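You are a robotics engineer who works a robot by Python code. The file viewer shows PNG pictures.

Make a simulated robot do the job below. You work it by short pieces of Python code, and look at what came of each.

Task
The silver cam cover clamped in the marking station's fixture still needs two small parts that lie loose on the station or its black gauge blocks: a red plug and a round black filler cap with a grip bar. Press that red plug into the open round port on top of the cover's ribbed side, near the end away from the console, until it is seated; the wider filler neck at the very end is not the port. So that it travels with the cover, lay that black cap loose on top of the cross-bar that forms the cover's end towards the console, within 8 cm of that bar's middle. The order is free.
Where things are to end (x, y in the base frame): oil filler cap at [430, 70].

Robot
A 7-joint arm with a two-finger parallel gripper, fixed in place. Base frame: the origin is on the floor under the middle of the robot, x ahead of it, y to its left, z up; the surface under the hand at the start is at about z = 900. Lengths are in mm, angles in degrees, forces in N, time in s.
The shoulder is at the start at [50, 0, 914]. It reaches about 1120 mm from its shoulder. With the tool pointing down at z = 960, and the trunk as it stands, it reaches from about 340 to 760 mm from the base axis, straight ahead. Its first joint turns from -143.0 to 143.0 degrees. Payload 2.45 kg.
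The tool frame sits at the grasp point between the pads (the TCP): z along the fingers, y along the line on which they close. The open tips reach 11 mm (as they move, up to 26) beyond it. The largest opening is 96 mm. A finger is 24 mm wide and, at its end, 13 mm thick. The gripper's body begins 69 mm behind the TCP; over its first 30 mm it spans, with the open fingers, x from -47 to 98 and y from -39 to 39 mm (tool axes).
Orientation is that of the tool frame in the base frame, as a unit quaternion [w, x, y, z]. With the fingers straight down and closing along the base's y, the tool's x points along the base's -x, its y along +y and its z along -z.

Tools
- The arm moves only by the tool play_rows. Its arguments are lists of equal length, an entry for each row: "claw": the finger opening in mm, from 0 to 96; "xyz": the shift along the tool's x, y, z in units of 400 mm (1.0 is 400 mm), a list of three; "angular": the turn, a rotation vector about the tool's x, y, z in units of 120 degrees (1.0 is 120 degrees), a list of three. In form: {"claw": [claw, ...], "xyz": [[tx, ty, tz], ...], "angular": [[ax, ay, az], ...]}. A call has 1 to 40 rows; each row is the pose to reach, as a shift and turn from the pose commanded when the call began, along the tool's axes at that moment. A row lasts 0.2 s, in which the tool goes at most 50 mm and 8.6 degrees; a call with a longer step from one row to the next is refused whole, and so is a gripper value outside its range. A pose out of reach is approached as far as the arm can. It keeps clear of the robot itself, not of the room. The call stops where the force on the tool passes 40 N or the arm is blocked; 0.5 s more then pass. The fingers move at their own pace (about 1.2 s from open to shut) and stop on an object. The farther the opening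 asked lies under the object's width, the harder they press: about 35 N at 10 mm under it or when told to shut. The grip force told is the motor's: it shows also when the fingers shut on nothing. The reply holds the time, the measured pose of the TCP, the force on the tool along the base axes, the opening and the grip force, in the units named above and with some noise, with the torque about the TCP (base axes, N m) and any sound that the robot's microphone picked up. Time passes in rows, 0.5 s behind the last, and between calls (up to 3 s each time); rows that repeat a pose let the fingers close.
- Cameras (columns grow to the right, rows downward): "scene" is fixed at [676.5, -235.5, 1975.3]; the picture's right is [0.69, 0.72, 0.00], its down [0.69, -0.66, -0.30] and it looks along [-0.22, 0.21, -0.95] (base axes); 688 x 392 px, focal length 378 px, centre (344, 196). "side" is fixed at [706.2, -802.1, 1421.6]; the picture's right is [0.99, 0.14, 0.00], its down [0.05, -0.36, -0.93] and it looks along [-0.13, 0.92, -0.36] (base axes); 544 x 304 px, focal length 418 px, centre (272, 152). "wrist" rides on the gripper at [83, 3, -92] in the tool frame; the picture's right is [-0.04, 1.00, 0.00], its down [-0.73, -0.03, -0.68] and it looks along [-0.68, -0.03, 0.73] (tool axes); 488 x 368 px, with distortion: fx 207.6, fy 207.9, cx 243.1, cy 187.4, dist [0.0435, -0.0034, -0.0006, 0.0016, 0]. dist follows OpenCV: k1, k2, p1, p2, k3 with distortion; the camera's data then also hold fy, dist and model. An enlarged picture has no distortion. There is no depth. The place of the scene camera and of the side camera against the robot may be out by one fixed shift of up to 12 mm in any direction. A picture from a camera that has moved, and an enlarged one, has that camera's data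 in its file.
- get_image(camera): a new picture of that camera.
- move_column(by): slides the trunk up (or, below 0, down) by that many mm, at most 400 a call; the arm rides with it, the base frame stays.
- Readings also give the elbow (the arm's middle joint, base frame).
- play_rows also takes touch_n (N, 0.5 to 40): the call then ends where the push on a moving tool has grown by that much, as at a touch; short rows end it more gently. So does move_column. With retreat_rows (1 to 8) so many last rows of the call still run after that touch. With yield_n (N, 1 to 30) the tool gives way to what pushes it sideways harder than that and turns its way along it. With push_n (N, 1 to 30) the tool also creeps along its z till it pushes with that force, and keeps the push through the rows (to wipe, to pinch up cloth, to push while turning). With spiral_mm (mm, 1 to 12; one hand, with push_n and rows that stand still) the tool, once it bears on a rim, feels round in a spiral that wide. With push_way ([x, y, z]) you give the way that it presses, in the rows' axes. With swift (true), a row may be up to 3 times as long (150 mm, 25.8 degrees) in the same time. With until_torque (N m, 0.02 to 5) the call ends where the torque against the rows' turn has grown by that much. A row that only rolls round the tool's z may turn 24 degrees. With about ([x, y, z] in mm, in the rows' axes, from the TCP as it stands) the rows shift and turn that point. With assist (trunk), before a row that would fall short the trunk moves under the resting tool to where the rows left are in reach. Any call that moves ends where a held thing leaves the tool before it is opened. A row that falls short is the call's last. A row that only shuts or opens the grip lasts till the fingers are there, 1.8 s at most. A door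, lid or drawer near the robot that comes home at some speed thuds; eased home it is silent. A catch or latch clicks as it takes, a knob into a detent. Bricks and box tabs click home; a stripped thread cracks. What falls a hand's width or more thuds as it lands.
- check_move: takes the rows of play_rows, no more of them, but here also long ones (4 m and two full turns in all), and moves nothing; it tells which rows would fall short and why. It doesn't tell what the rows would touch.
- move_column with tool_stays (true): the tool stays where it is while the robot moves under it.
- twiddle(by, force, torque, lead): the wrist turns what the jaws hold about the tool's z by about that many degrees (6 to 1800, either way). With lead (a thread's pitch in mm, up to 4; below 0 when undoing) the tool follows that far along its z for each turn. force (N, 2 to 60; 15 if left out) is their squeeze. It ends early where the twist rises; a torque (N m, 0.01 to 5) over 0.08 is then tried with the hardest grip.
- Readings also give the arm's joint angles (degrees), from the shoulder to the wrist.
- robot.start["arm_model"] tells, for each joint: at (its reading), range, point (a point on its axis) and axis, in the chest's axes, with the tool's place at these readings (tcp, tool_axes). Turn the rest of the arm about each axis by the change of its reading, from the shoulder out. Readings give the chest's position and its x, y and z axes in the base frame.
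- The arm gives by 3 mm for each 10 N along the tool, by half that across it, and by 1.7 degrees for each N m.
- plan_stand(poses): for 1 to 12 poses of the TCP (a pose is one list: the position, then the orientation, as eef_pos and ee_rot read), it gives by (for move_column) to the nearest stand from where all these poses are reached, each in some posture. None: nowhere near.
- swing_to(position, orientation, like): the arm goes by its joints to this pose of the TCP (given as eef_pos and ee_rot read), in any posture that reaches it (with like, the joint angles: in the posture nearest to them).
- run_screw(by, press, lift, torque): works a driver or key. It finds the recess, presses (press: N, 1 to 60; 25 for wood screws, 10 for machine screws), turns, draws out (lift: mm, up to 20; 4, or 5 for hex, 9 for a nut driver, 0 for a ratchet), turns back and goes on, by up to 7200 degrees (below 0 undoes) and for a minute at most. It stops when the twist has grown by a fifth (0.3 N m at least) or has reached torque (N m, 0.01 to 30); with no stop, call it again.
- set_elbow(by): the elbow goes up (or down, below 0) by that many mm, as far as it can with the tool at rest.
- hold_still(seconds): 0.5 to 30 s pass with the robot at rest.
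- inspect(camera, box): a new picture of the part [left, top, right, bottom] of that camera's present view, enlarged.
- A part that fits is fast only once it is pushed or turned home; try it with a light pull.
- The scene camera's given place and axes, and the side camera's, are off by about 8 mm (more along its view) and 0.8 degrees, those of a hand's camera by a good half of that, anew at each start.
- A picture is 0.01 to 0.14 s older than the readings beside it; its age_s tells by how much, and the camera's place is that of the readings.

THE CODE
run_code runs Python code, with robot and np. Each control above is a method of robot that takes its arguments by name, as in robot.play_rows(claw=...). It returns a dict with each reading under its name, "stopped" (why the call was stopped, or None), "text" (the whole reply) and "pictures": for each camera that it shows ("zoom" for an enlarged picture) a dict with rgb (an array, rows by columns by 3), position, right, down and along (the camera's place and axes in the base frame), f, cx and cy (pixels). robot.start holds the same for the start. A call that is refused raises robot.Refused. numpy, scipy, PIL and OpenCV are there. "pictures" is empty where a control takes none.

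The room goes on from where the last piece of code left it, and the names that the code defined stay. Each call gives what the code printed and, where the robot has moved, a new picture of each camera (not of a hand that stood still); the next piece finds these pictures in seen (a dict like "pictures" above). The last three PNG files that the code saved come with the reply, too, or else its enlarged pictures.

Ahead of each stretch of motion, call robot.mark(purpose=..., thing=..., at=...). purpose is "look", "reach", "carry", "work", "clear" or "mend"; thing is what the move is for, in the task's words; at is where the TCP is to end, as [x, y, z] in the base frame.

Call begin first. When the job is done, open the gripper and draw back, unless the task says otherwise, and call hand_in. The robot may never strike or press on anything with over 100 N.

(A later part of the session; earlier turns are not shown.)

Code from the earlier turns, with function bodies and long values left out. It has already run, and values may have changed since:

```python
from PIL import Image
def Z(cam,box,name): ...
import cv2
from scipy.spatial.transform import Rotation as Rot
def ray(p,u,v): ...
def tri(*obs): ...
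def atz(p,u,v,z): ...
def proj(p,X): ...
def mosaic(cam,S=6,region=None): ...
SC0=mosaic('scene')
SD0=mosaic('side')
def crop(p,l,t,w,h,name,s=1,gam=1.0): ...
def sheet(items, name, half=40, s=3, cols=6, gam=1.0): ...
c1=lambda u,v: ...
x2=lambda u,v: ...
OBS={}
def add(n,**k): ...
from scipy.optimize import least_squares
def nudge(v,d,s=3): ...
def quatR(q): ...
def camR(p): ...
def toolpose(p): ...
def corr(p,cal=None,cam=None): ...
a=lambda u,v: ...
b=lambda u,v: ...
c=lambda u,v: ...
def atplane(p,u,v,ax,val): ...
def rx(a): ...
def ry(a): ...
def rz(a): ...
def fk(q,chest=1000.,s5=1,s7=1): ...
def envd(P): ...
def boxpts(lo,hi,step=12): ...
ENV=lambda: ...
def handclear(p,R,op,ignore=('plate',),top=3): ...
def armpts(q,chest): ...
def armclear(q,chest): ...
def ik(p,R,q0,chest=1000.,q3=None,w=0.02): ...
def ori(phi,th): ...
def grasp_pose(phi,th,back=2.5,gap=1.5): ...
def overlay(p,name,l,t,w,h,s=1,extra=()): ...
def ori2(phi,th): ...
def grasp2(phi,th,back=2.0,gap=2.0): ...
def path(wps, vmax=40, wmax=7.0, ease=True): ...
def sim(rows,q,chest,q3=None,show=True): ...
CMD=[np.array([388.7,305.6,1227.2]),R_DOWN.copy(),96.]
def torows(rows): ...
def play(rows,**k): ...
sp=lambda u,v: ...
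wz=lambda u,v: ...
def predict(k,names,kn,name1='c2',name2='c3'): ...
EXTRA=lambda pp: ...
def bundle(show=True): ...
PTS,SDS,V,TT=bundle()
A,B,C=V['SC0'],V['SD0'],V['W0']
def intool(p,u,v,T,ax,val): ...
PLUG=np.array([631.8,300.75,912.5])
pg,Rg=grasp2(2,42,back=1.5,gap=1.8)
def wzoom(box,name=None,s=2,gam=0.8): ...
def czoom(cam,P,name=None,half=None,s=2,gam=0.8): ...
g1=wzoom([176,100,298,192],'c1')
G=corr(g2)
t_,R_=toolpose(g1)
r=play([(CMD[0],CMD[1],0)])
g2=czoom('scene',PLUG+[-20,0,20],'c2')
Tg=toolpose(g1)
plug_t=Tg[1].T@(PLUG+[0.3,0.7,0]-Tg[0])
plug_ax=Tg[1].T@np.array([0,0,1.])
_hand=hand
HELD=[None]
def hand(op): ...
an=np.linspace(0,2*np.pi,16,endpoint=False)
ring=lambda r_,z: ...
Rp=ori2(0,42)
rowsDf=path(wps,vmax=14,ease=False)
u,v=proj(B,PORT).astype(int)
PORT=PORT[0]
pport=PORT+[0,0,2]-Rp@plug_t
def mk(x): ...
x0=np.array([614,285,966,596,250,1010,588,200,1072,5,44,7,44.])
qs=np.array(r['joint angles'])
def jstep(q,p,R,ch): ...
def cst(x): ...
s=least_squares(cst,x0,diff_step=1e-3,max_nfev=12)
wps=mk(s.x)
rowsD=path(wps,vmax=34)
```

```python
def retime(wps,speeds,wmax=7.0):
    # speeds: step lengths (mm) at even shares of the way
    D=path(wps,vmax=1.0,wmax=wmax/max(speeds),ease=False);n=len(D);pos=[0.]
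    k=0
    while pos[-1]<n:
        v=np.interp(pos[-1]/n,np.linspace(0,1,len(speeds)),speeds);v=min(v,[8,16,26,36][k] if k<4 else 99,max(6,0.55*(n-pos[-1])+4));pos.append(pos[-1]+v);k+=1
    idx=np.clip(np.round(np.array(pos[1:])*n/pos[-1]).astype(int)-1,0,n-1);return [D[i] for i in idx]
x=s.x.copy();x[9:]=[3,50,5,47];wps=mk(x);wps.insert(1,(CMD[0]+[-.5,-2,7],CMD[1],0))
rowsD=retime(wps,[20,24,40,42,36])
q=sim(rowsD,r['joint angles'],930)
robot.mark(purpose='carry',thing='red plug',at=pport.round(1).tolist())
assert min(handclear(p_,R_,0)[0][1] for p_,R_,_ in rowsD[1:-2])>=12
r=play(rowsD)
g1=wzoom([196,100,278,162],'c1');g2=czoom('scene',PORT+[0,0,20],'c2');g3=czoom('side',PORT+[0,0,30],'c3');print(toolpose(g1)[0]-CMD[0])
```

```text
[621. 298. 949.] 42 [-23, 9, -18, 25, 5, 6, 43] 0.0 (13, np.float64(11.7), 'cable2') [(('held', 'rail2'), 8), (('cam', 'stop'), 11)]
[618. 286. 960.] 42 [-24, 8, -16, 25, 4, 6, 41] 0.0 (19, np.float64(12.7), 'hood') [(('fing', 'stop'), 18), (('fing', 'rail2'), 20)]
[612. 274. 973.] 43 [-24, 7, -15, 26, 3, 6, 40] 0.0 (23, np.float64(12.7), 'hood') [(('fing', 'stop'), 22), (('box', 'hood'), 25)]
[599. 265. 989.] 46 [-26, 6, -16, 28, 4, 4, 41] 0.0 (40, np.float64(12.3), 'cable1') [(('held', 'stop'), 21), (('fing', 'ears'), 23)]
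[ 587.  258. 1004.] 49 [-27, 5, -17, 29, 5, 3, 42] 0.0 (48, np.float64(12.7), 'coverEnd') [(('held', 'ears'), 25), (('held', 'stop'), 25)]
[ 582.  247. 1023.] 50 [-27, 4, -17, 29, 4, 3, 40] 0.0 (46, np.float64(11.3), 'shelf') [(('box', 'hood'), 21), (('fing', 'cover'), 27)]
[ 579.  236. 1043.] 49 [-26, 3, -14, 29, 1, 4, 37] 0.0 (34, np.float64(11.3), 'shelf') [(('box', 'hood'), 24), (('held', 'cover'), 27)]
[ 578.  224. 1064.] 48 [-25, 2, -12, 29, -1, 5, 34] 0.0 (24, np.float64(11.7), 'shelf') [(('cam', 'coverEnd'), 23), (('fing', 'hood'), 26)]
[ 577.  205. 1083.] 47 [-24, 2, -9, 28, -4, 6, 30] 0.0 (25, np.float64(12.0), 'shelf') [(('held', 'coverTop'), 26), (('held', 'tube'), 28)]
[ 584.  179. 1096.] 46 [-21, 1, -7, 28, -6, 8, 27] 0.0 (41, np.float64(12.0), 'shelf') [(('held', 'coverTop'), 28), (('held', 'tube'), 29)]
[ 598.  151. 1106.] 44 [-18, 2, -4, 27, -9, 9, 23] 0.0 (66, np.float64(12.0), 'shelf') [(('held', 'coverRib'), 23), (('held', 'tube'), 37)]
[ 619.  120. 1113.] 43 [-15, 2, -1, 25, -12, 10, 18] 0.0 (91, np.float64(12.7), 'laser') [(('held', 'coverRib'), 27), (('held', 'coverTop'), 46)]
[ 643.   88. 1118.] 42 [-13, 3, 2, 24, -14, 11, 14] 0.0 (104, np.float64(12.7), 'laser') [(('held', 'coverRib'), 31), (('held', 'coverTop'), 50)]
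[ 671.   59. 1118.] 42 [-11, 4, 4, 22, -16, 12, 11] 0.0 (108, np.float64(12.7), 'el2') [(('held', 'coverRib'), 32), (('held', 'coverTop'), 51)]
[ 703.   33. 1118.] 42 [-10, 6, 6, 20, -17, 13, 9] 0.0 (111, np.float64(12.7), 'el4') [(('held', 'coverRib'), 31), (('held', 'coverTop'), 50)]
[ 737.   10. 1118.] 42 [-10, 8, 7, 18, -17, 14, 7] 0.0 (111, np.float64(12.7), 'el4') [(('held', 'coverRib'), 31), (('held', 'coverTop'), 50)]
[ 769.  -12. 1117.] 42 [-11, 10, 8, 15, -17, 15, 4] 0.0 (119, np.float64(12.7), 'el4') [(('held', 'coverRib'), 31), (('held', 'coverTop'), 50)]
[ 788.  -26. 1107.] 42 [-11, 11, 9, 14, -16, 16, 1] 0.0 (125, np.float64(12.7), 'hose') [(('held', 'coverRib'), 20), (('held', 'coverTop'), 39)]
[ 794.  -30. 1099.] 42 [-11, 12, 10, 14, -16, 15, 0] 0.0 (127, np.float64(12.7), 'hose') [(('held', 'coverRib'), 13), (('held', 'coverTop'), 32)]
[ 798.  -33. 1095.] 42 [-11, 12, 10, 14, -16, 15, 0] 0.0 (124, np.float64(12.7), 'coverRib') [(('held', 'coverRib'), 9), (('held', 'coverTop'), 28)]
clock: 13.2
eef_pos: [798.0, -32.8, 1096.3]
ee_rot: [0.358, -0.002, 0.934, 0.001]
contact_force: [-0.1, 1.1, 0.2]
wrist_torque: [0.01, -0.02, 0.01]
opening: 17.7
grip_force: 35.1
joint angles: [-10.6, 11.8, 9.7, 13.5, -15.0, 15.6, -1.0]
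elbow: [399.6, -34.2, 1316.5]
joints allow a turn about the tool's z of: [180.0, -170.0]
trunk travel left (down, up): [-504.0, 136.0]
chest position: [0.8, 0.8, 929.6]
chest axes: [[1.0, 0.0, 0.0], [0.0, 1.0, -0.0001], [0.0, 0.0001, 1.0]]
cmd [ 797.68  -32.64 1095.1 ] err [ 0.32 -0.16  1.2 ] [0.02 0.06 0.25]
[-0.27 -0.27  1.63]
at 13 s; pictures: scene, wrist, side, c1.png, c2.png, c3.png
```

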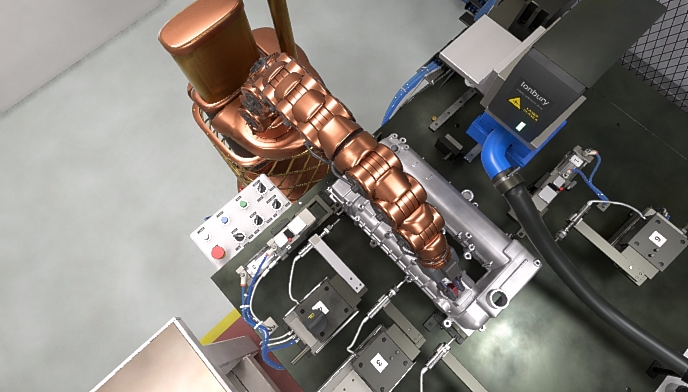

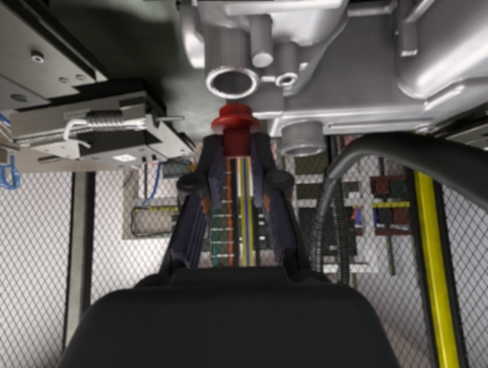

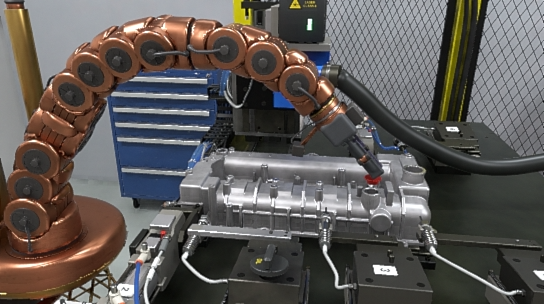

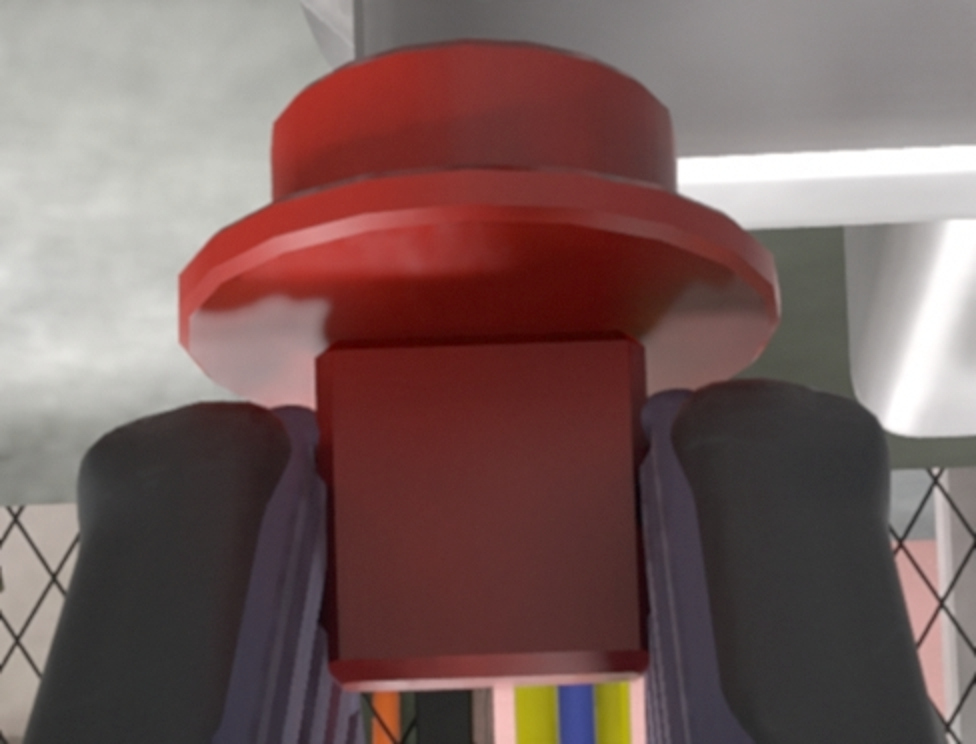

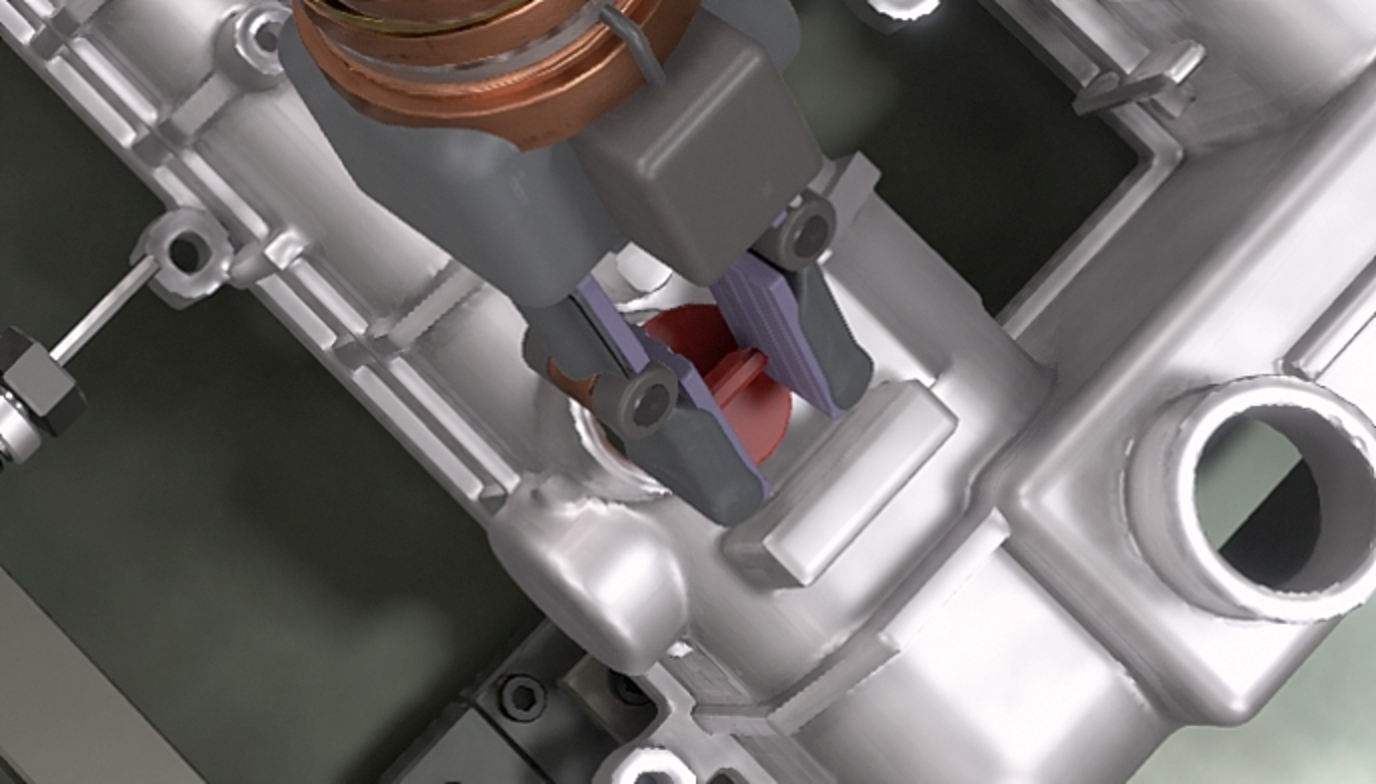

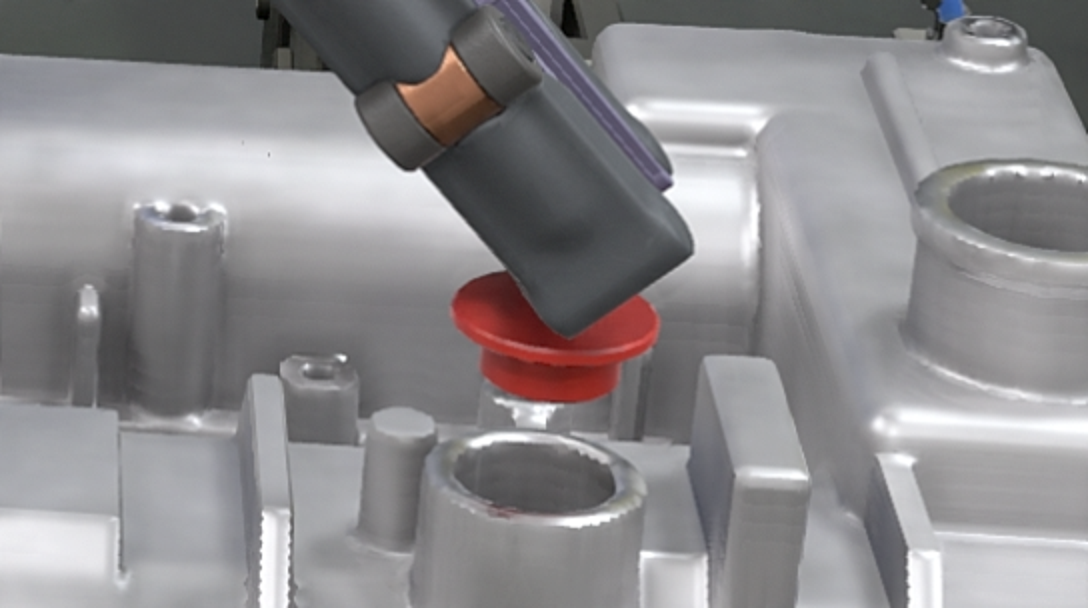

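```python
g4=wzoom([192,45,274,107],'c1',gam=1)
G1,G2,G3,G4=corr(g1),corr(g2),corr(g3),corr(g4)
def circ(c_,n,rad,N=360):
    n=np.array(n,float);n/=np.linalg.norm(n);e1=np.cross([0,1,0],n);e1/=np.linalg.norm(e1);e2=np.cross(n,e1);a_=np.linspace(0,2*np.pi,N)
    return np.array(c_)+rad*(np.outer(np.cos(a_),e1)+np.outer(np.sin(a_),e2))
def projN(p,X):
    d=X-p['position'];z=d@p['along'];return np.c_[p['cx']+p['f']*(d@p['right'])/z,p['cy']+p['f']*(d@p['down'])/z]
def draw(p,curves,name,s=2,gam=0.8):
    im=cv2.resize((255*(p['rgb']/255.)**gam).astype(np.uint8),None,fx=s,fy=s,interpolation=cv2.INTER_CUBIC)
    for X in curves: cv2.polylines(im,[np.round((projN(p,X)*s-0.5)*16).astype(np.int32)],False,(0,255,0),1,cv2.LINE_AA,4)
    Image.fromarray(im).save(name+'.png');return im
def hulld(p,X,pts):
    h=cv2.convexHull(projN(p,X).astype(np.float32));return np.array([cv2.pointPolygonTest(h,(float(u)/2,float(v)/2),True) for u,v in pts])*np.linalg.norm(X[0]-p['position'])/p['f']
def plugcurves(x):
    n=np.array([x[3],x[4],1]);n/=np.linalg.norm(n);c_=x[:3]
    return [circ(c_,n,x[5]),circ(c_-x[6]*n,n,x[5]),circ(c_-x[6]*n,n,x[7]),circ(c_-x[8]*n,n,x[7])]
def f(x):
    cv=plugcurves(x);D=np.vstack(cv[:2]);S=np.vstack(cv[2:])
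    return np.r_[hulld(G1,D,[(179,285),(180,335),(780,305),(776,262),(476,169),(272,204),(680,193),(215,385),(750,364),(215,235),(740,223)]),
      hulld(G1,S,[(272,130),(272,190),(672,120),(677,185),(470,40),(355,62),(590,58),(305,90),(640,82)]),
      hulld(G3,D,[(451,308),(661,324),(562,366),(485,275),(640,296),(480,346),(625,360)]),
      hulld(G3,S,[(481,365),(620,375),(556,402),(510,393),(600,397)]),
      hulld(G2,D,[(700,304),(660,313),(791,400),(780,440),(760,463)])]
s=least_squares(f,np.r_[PORT+[0,0,29],0,0,16.5,2,11.3,10],diff_step=None,x_scale=[1,1,1,.05,.05,1,1,1,1],jac=lambda x:np.array([(f(x+d)-f(x-d))/(2*d.sum()) for d in np.diag([.05,.05,.05,.003,.003,.05,.05,.05,.05])]).T)
xp=s.x;print(xp,np.degrees(xp[3:5]),np.abs(s.fun).max())
cur=plugcurves(xp)+[circ(PORT,[0,0,1],12.9),circ(PORT-[0,0,1],[0,0,1],18)]
draw(G4,cur,'c1',gam=1);draw(G3,cur,'c3');draw(G1,cur,'c2');
```

```text
[ 807.01  -32.77 1066.29   -0.04    0.02   16.53    1.94   11.22   11.13] [-2.19  0.94] 0.7797970976347903
at 13 s; pictures: c1.png, c3.png, c2.png
```

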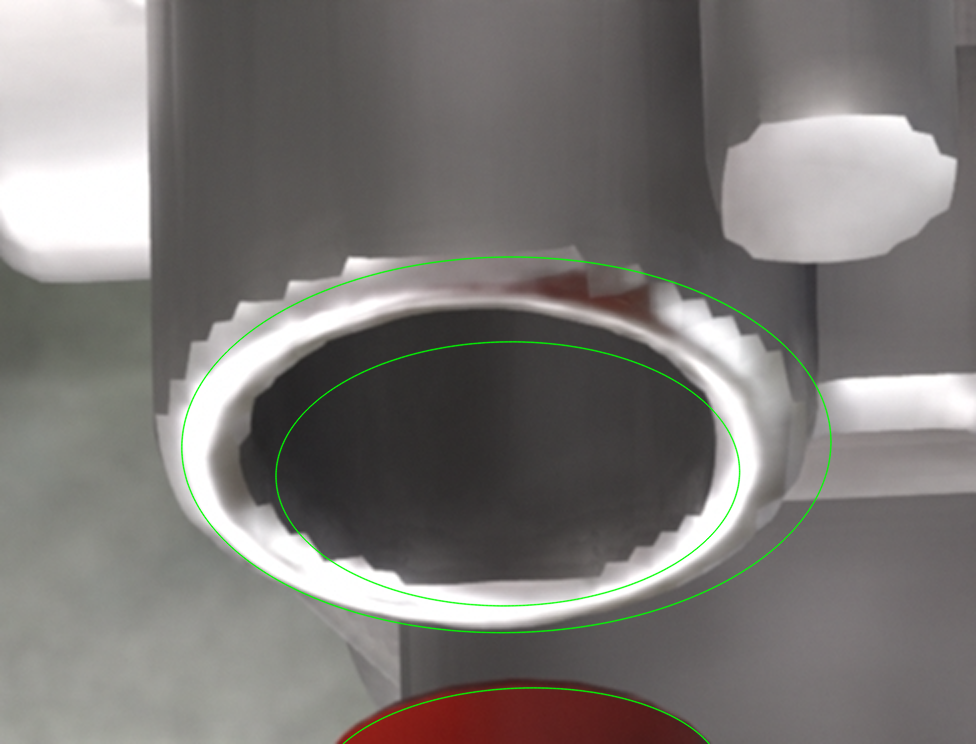

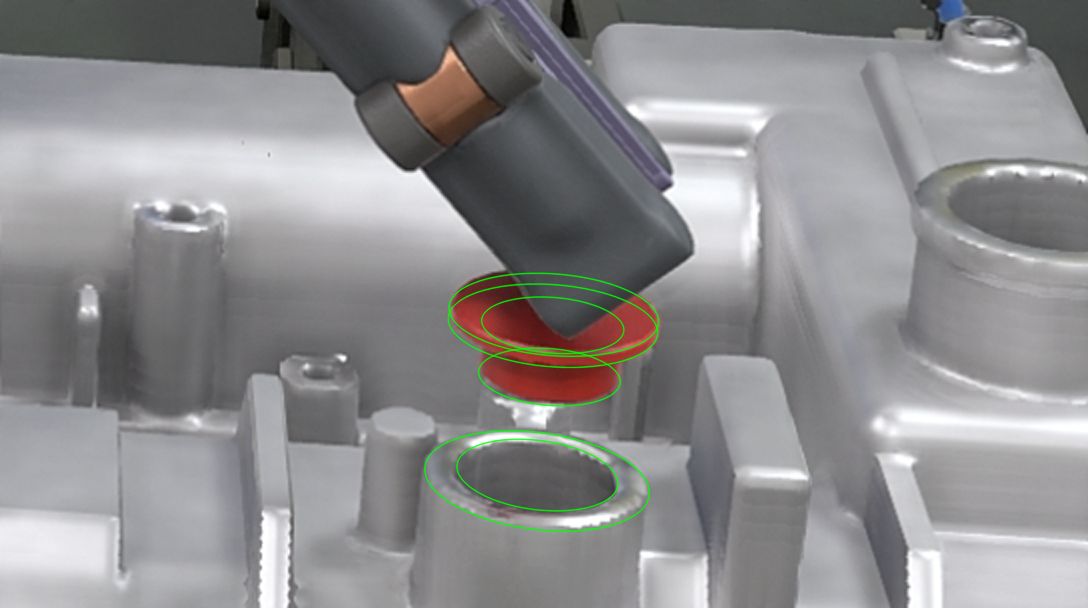

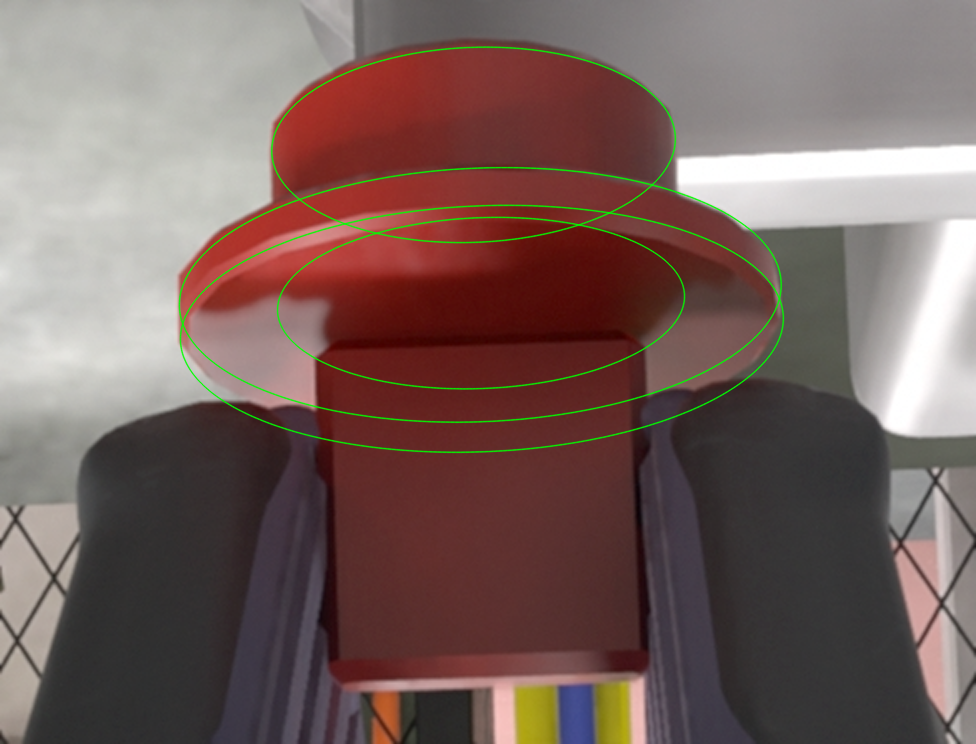

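```python
p0=CMD[0]+[-0.6,-1.6,0];z0=p0[2]
rowsE=[(CMD[0]+[-.3,-.8,-4],CMD[1],0)]+[(p0-[0,0,d],CMD[1],0) for d in(9,13,16,18,20,21.5,23,24.5,26,27.5,28.5)]
robot.mark(purpose='work',thing='red plug',at=(p0-[0,0,27.5]).round(1).tolist())
r=play(rowsE,touch_n=15)
g1=wzoom([196,95,278,157],'c1');g3=czoom('side',PORT+[0,0,30],'c3');print(toolpose(g1)[0],toolpose(g4)[0]-toolpose(g1)[0])
```

```text
clock: 16.5
eef_pos: [796.4, -33.6, 1073.6]
ee_rot: [0.36, -0.001, 0.933, 0.0]
contact_force: [0.8, -0.4, 0.7]
wrist_torque: [-0.03, 0.03, -0.02]
opening: 17.7
grip_force: 34.7
joint angles: [-9.7, 11.8, 9.6, 14.8, -15.5, 14.0, -0.2]
elbow: [399.3, -33.0, 1307.1]
joints allow a turn about the tool's z of: [180.0, -170.0]
trunk travel left (down, up): [-504.0, 136.0]
chest position: [0.9, 0.8, 929.4]
chest axes: [[1.0, 0.0, -0.0001], [0.0, 1.0, -0.0001], [0.0001, 0.0001, 1.0]]
stopped in row 12: the force on the tool changed by as much as was asked; the commanded pose now lies on the row's line, as far along as the tool got
STOPPED stopped in row 12: the force on the tool changed by as much as was asked; the commanded pose now lies on the row's line, as far along as the tool got
cmd [ 796.4  -33.6 1073.6] err [-0.68  0.64  7.  ] [-0.04 -0.2   0.11]
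[ 797.26  -33.56 1074.16] [ 0.16  0.65 22.57]
at 16 s; pictures: scene, wrist, side, c1.png, c3.png
```

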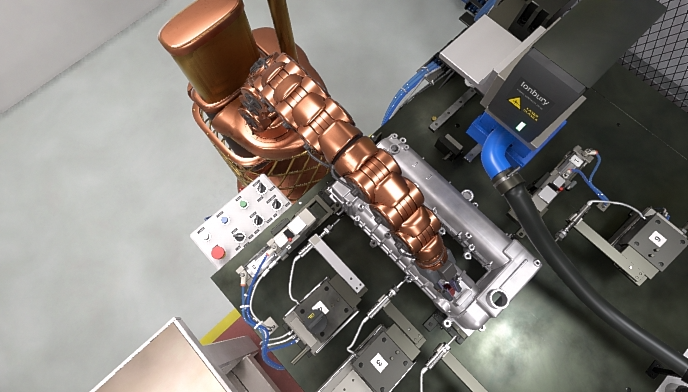

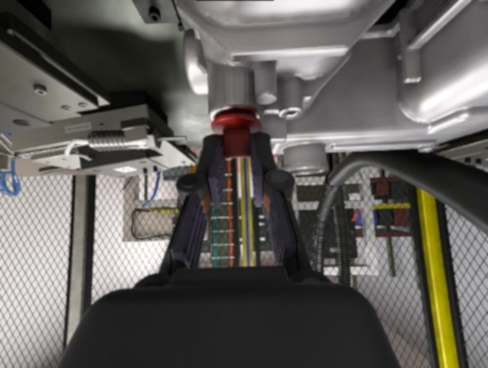

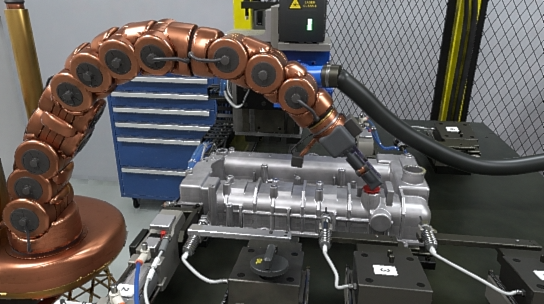

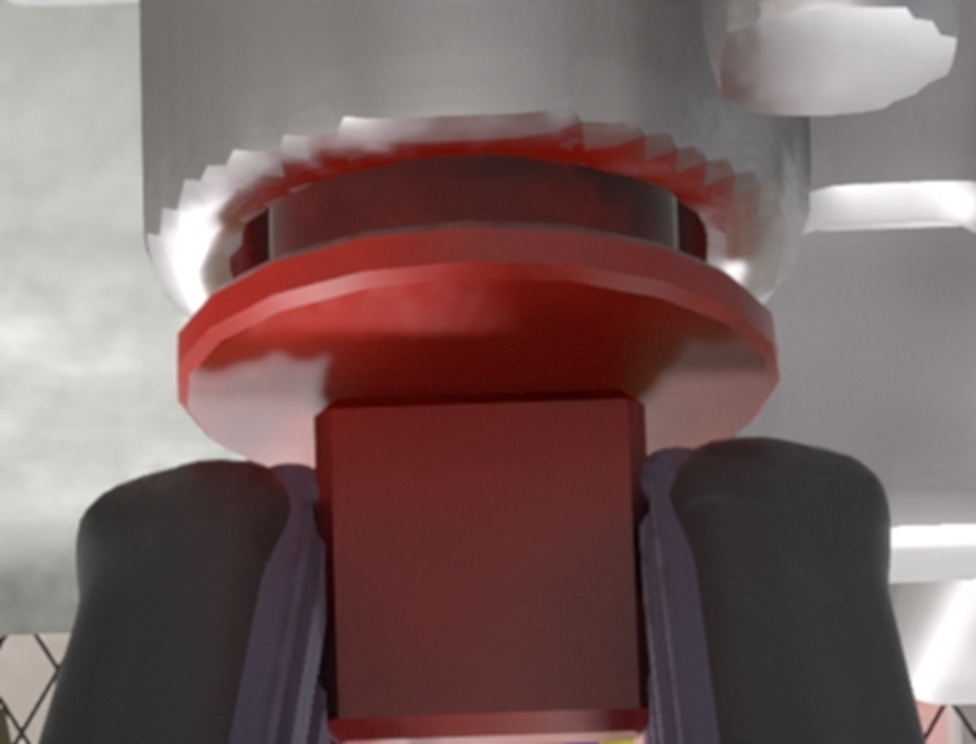

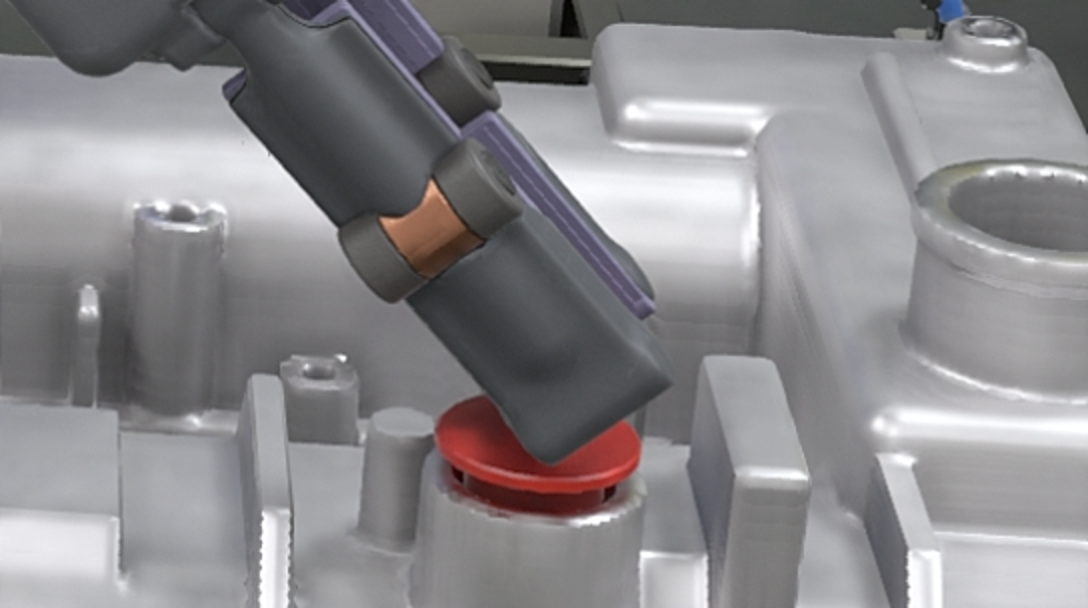

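```python
CMD[0]=np.array([p0[0],p0[1],1073.2]);CMD[1]=Rp
way=(Rp.T@np.array([0,0,-1.])).tolist()
robot.mark(purpose='work',thing='red plug',at=[round(p0[0],1),round(p0[1],1),1068.5])
r=play([(CMD[0],CMD[1],0)]*7,push_n=28,push_way=way)
g1=wzoom([196,95,278,157],'c1');g3=czoom('side',PORT+[0,0,30],'c3');print(toolpose(g1)[0],toolpose(g4)[0]-toolpose(g1)[0])
```

```text
clock: 18.0
eef_pos: [796.2, -34.5, 1069.2]
ee_rot: [0.37, -0.001, 0.929, -0.001]
contact_force: [4.0, -1.0, 28.0]
mean force: [4.71, -1.0, 20.23]
wrist_torque: [0.0, -0.25, -0.03]
opening: 17.7
grip_force: 35.1
joint angles: [-9.0, 11.6, 9.4, 15.6, -15.8, 12.8, 0.5]
elbow: [402.0, -35.2, 1303.1]
joints allow a turn about the tool's z of: [180.0, -170.0]
trunk travel left (down, up): [-504.0, 136.0]
chest position: [-0.4, -0.3, 929.3]
chest axes: [[1.0, 0.0, 0.001], [0.0, 1.0, -0.0001], [-0.001, 0.0001, 1.0]]
heard: snap
cmd [ 797.08  -34.24 1073.2 ] err [-0.88 -0.26 -4.  ] [-0.15 -1.43  0.07]
[ 795.6   -34.52 1068.9 ] [ 1.82  1.62 27.83]
at 18 s; pictures: scene, wrist, side, c1.png, c3.png
```

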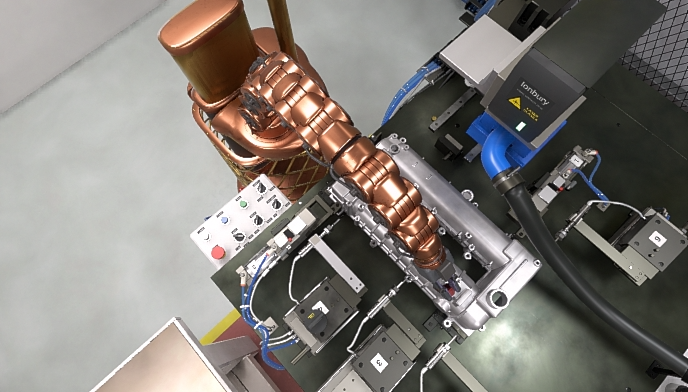

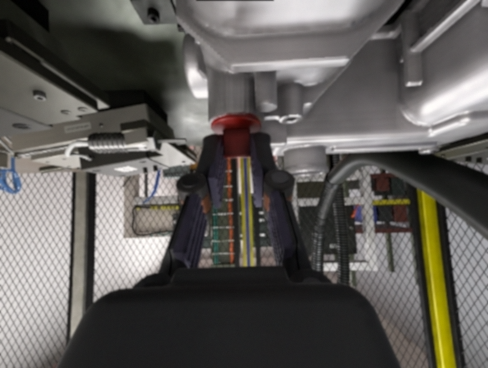

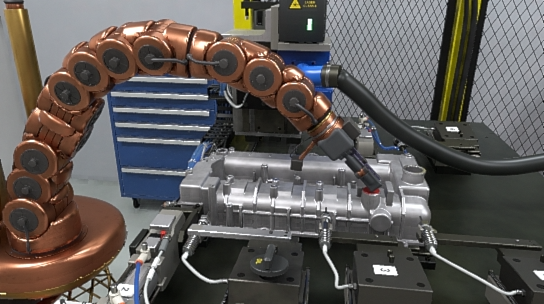

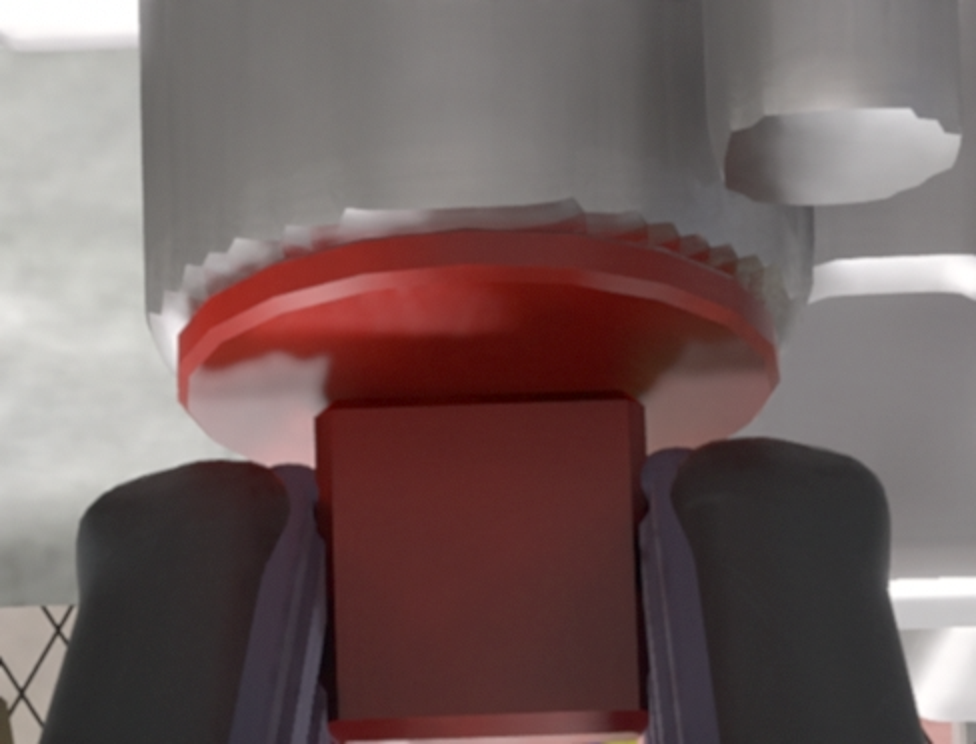

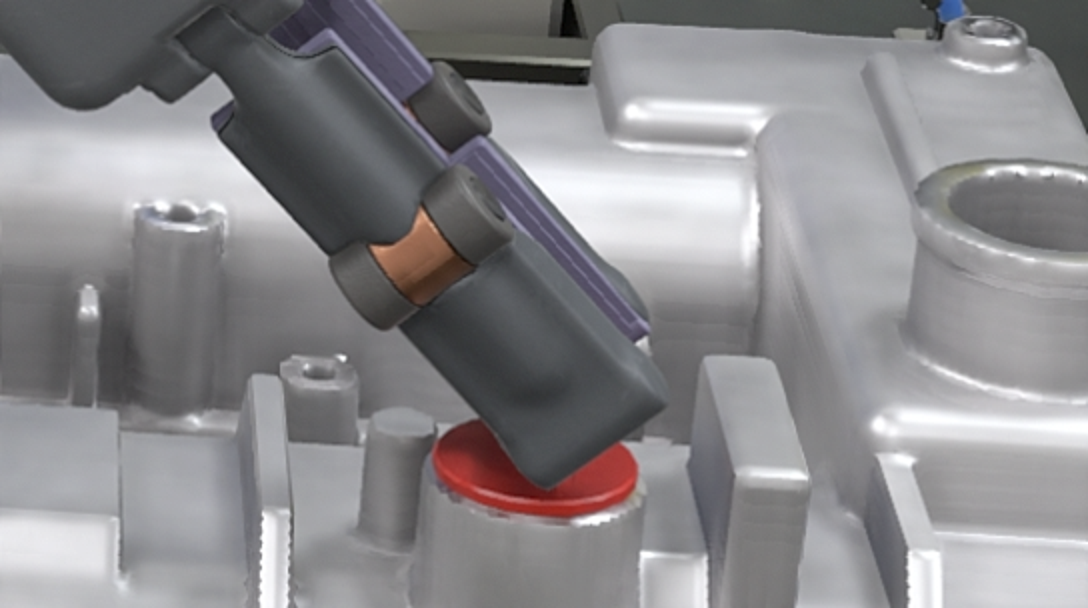

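```python
robot.mark(purpose='work',thing='red plug',at=[796.5,-34.4,1070.0])
p1=CMD[0].copy()
r=play([(p1+[0,0,d],CMD[1],0) for d in(2.5,5,6.5)])
fz=r['contact_force'][2];k=(28-fz)/6.5;print('k',k)
if k>1.5 and fz>-3:
    d=min((fz+4.5)/k,5);p1=CMD[0].copy()
    r=play([(p1+[0,0,d*u],CMD[1],0) for u in(.5,1)])
g1=wzoom([196,95,278,157],'c1');g3=czoom('side',PORT+[0,0,30],'c3');print(toolpose(g1)[0])
```

```text
clock: 18.8
eef_pos: [796.4, -34.4, 1069.2]
ee_rot: [0.367, 0.0, 0.93, -0.001]
contact_force: [8.3, -0.3, 13.8]
wrist_torque: [-0.05, -0.36, -0.04]
opening: 17.7
grip_force: 35.0
joint angles: [-9.1, 11.6, 9.3, 15.5, -15.8, 13.1, 0.4]
elbow: [400.1, -34.8, 1305.5]
joints allow a turn about the tool's z of: [180.0, -170.0]
trunk travel left (down, up): [-504.0, 136.0]
chest position: [0.2, 0.0, 928.9]
chest axes: [[1.0, -0.0001, 0.0002], [0.0001, 1.0, 0.0], [-0.0002, 0.0, 1.0]]
cmd [ 797.08  -34.24 1079.7 ] err [ -0.68  -0.16 -10.5 ] [-0.11 -1.07 -0.04]
k 2.1846153846153844
clock: 19.4
eef_pos: [796.7, -34.4, 1069.3]
ee_rot: [0.362, 0.0, 0.932, -0.001]
contact_force: [2.4, -3.3, 3.8]
wrist_torque: [-0.06, -0.09, -0.02]
opening: 17.7
grip_force: 35.1
joint angles: [-9.3, 11.7, 9.4, 15.2, -15.6, 13.4, 0.2]
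elbow: [398.8, -33.7, 1307.7]
joints allow a turn about the tool's z of: [180.0, -170.0]
trunk travel left (down, up): [-504.0, 136.0]
chest position: [0.4, -0.1, 928.8]
chest axes: [[1.0, 0.0, -0.0001], [0.0, 1.0, 0.0001], [0.0001, -0.0001, 1.0]]
cmd [ 797.08  -34.24 1084.7 ] err [ -0.38  -0.16 -15.4 ] [-0.11 -0.45 -0.04]
[ 795.9   -34.23 1069.96]
at 19 s; pictures: scene, wrist, side, c1.png, c3.png
```

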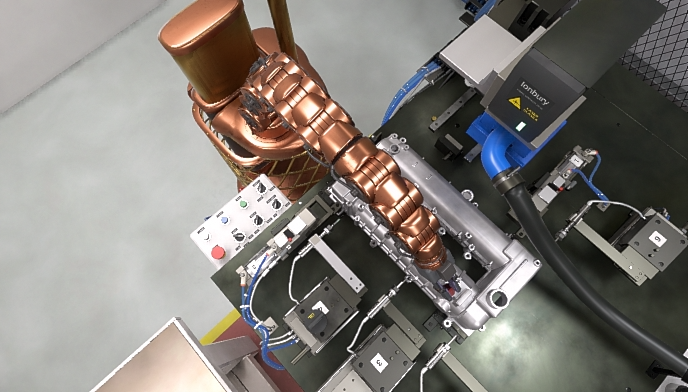

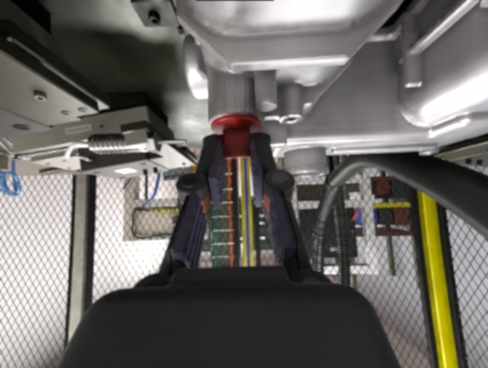

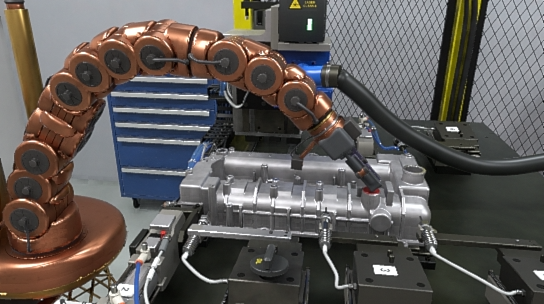

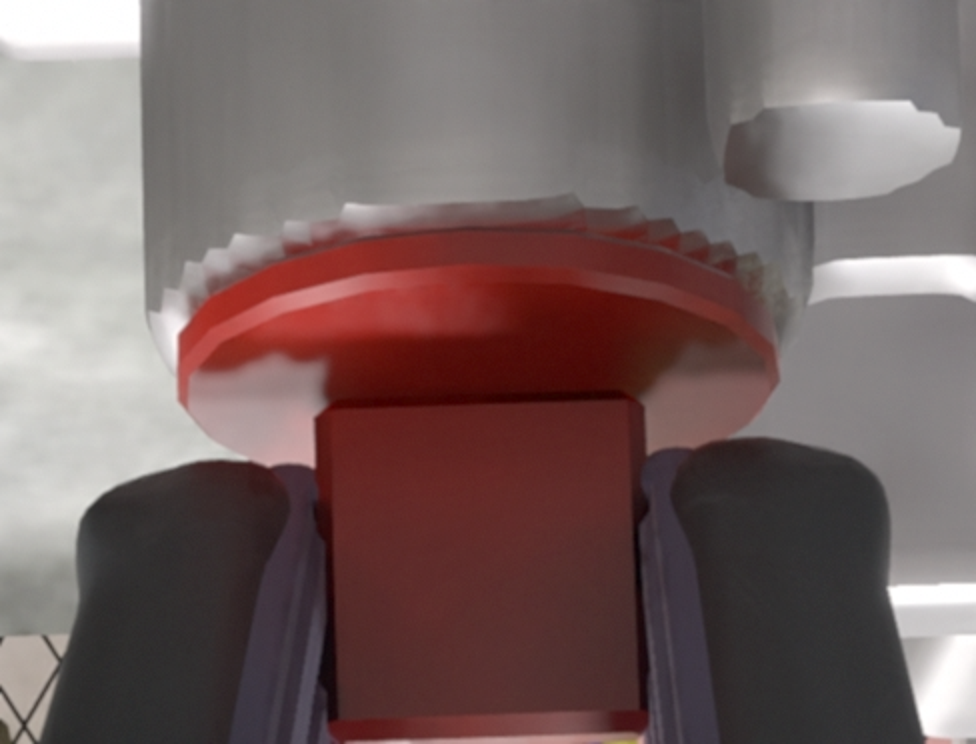

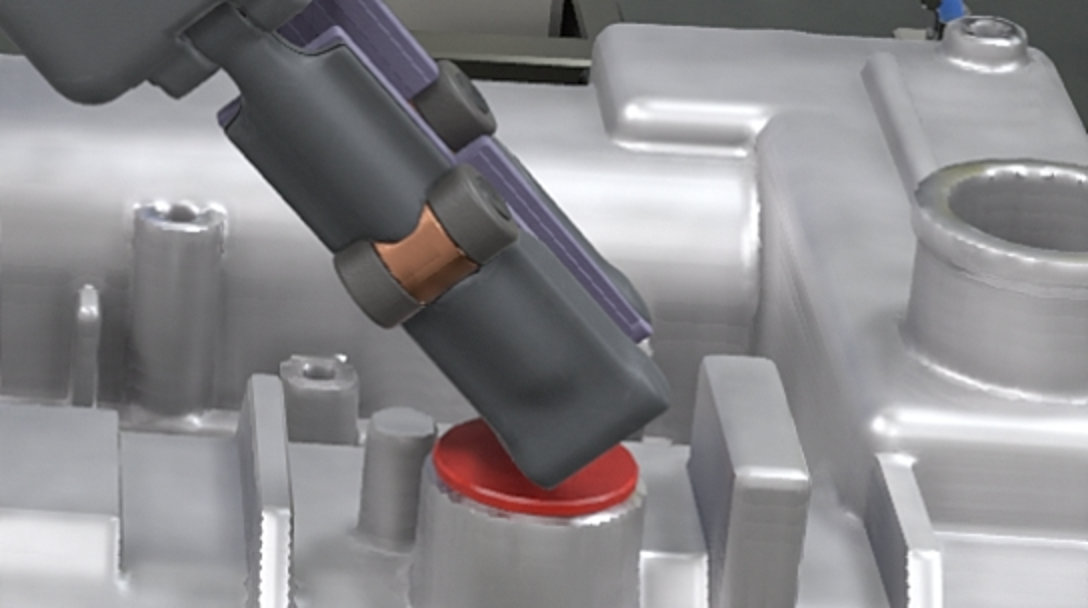

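```python
p1=CMD[0].copy()
r=play([(p1+[0,0,d],CMD[1],0) for d in(2,3.9)])
g1=wzoom([196,95,278,157],'c1');print(toolpose(g1)[0])
u,v=proj(A,[637,-308,1055]).astype(int);crop(SC0,u-100,v-100,200,200,'c2',s=5,gam=0.6);print(u-100,v-100)
u,v=proj(B,[637,-308,1055]).astype(int);crop(SD0,u-150,v-150,300,300,'c3',s=4,gam=0.6);print(u-150,v-150)
```

```text
clock: 20.1
eef_pos: [796.8, -33.8, 1069.4]
ee_rot: [0.359, -0.001, 0.933, 0.0]
contact_force: [2.0, -1.7, -4.6]
wrist_torque: [-0.06, -0.1, -0.01]
opening: 17.7
grip_force: 35.1
joint angles: [-9.4, 11.8, 9.4, 15.0, -15.5, 13.7, 0.0]
elbow: [401.0, -32.7, 1303.9]
joints allow a turn about the tool's z of: [180.0, -170.0]
trunk travel left (down, up): [-504.0, 136.0]
chest position: [0.6, 0.0, 928.9]
chest axes: [[1.0, 0.0, -0.0004], [0.0, 1.0, 0.0], [0.0004, 0.0, 1.0]]
cmd [ 797.08  -34.24 1088.6 ] err [ -0.28   0.44 -19.2 ] [-0.04 -0.09  0.11]
[ 796.26  -33.02 1070.42]
1786 1817
1447 1405
at 20 s; pictures: scene, wrist, side, c1.png, c2.png, c3.png
```

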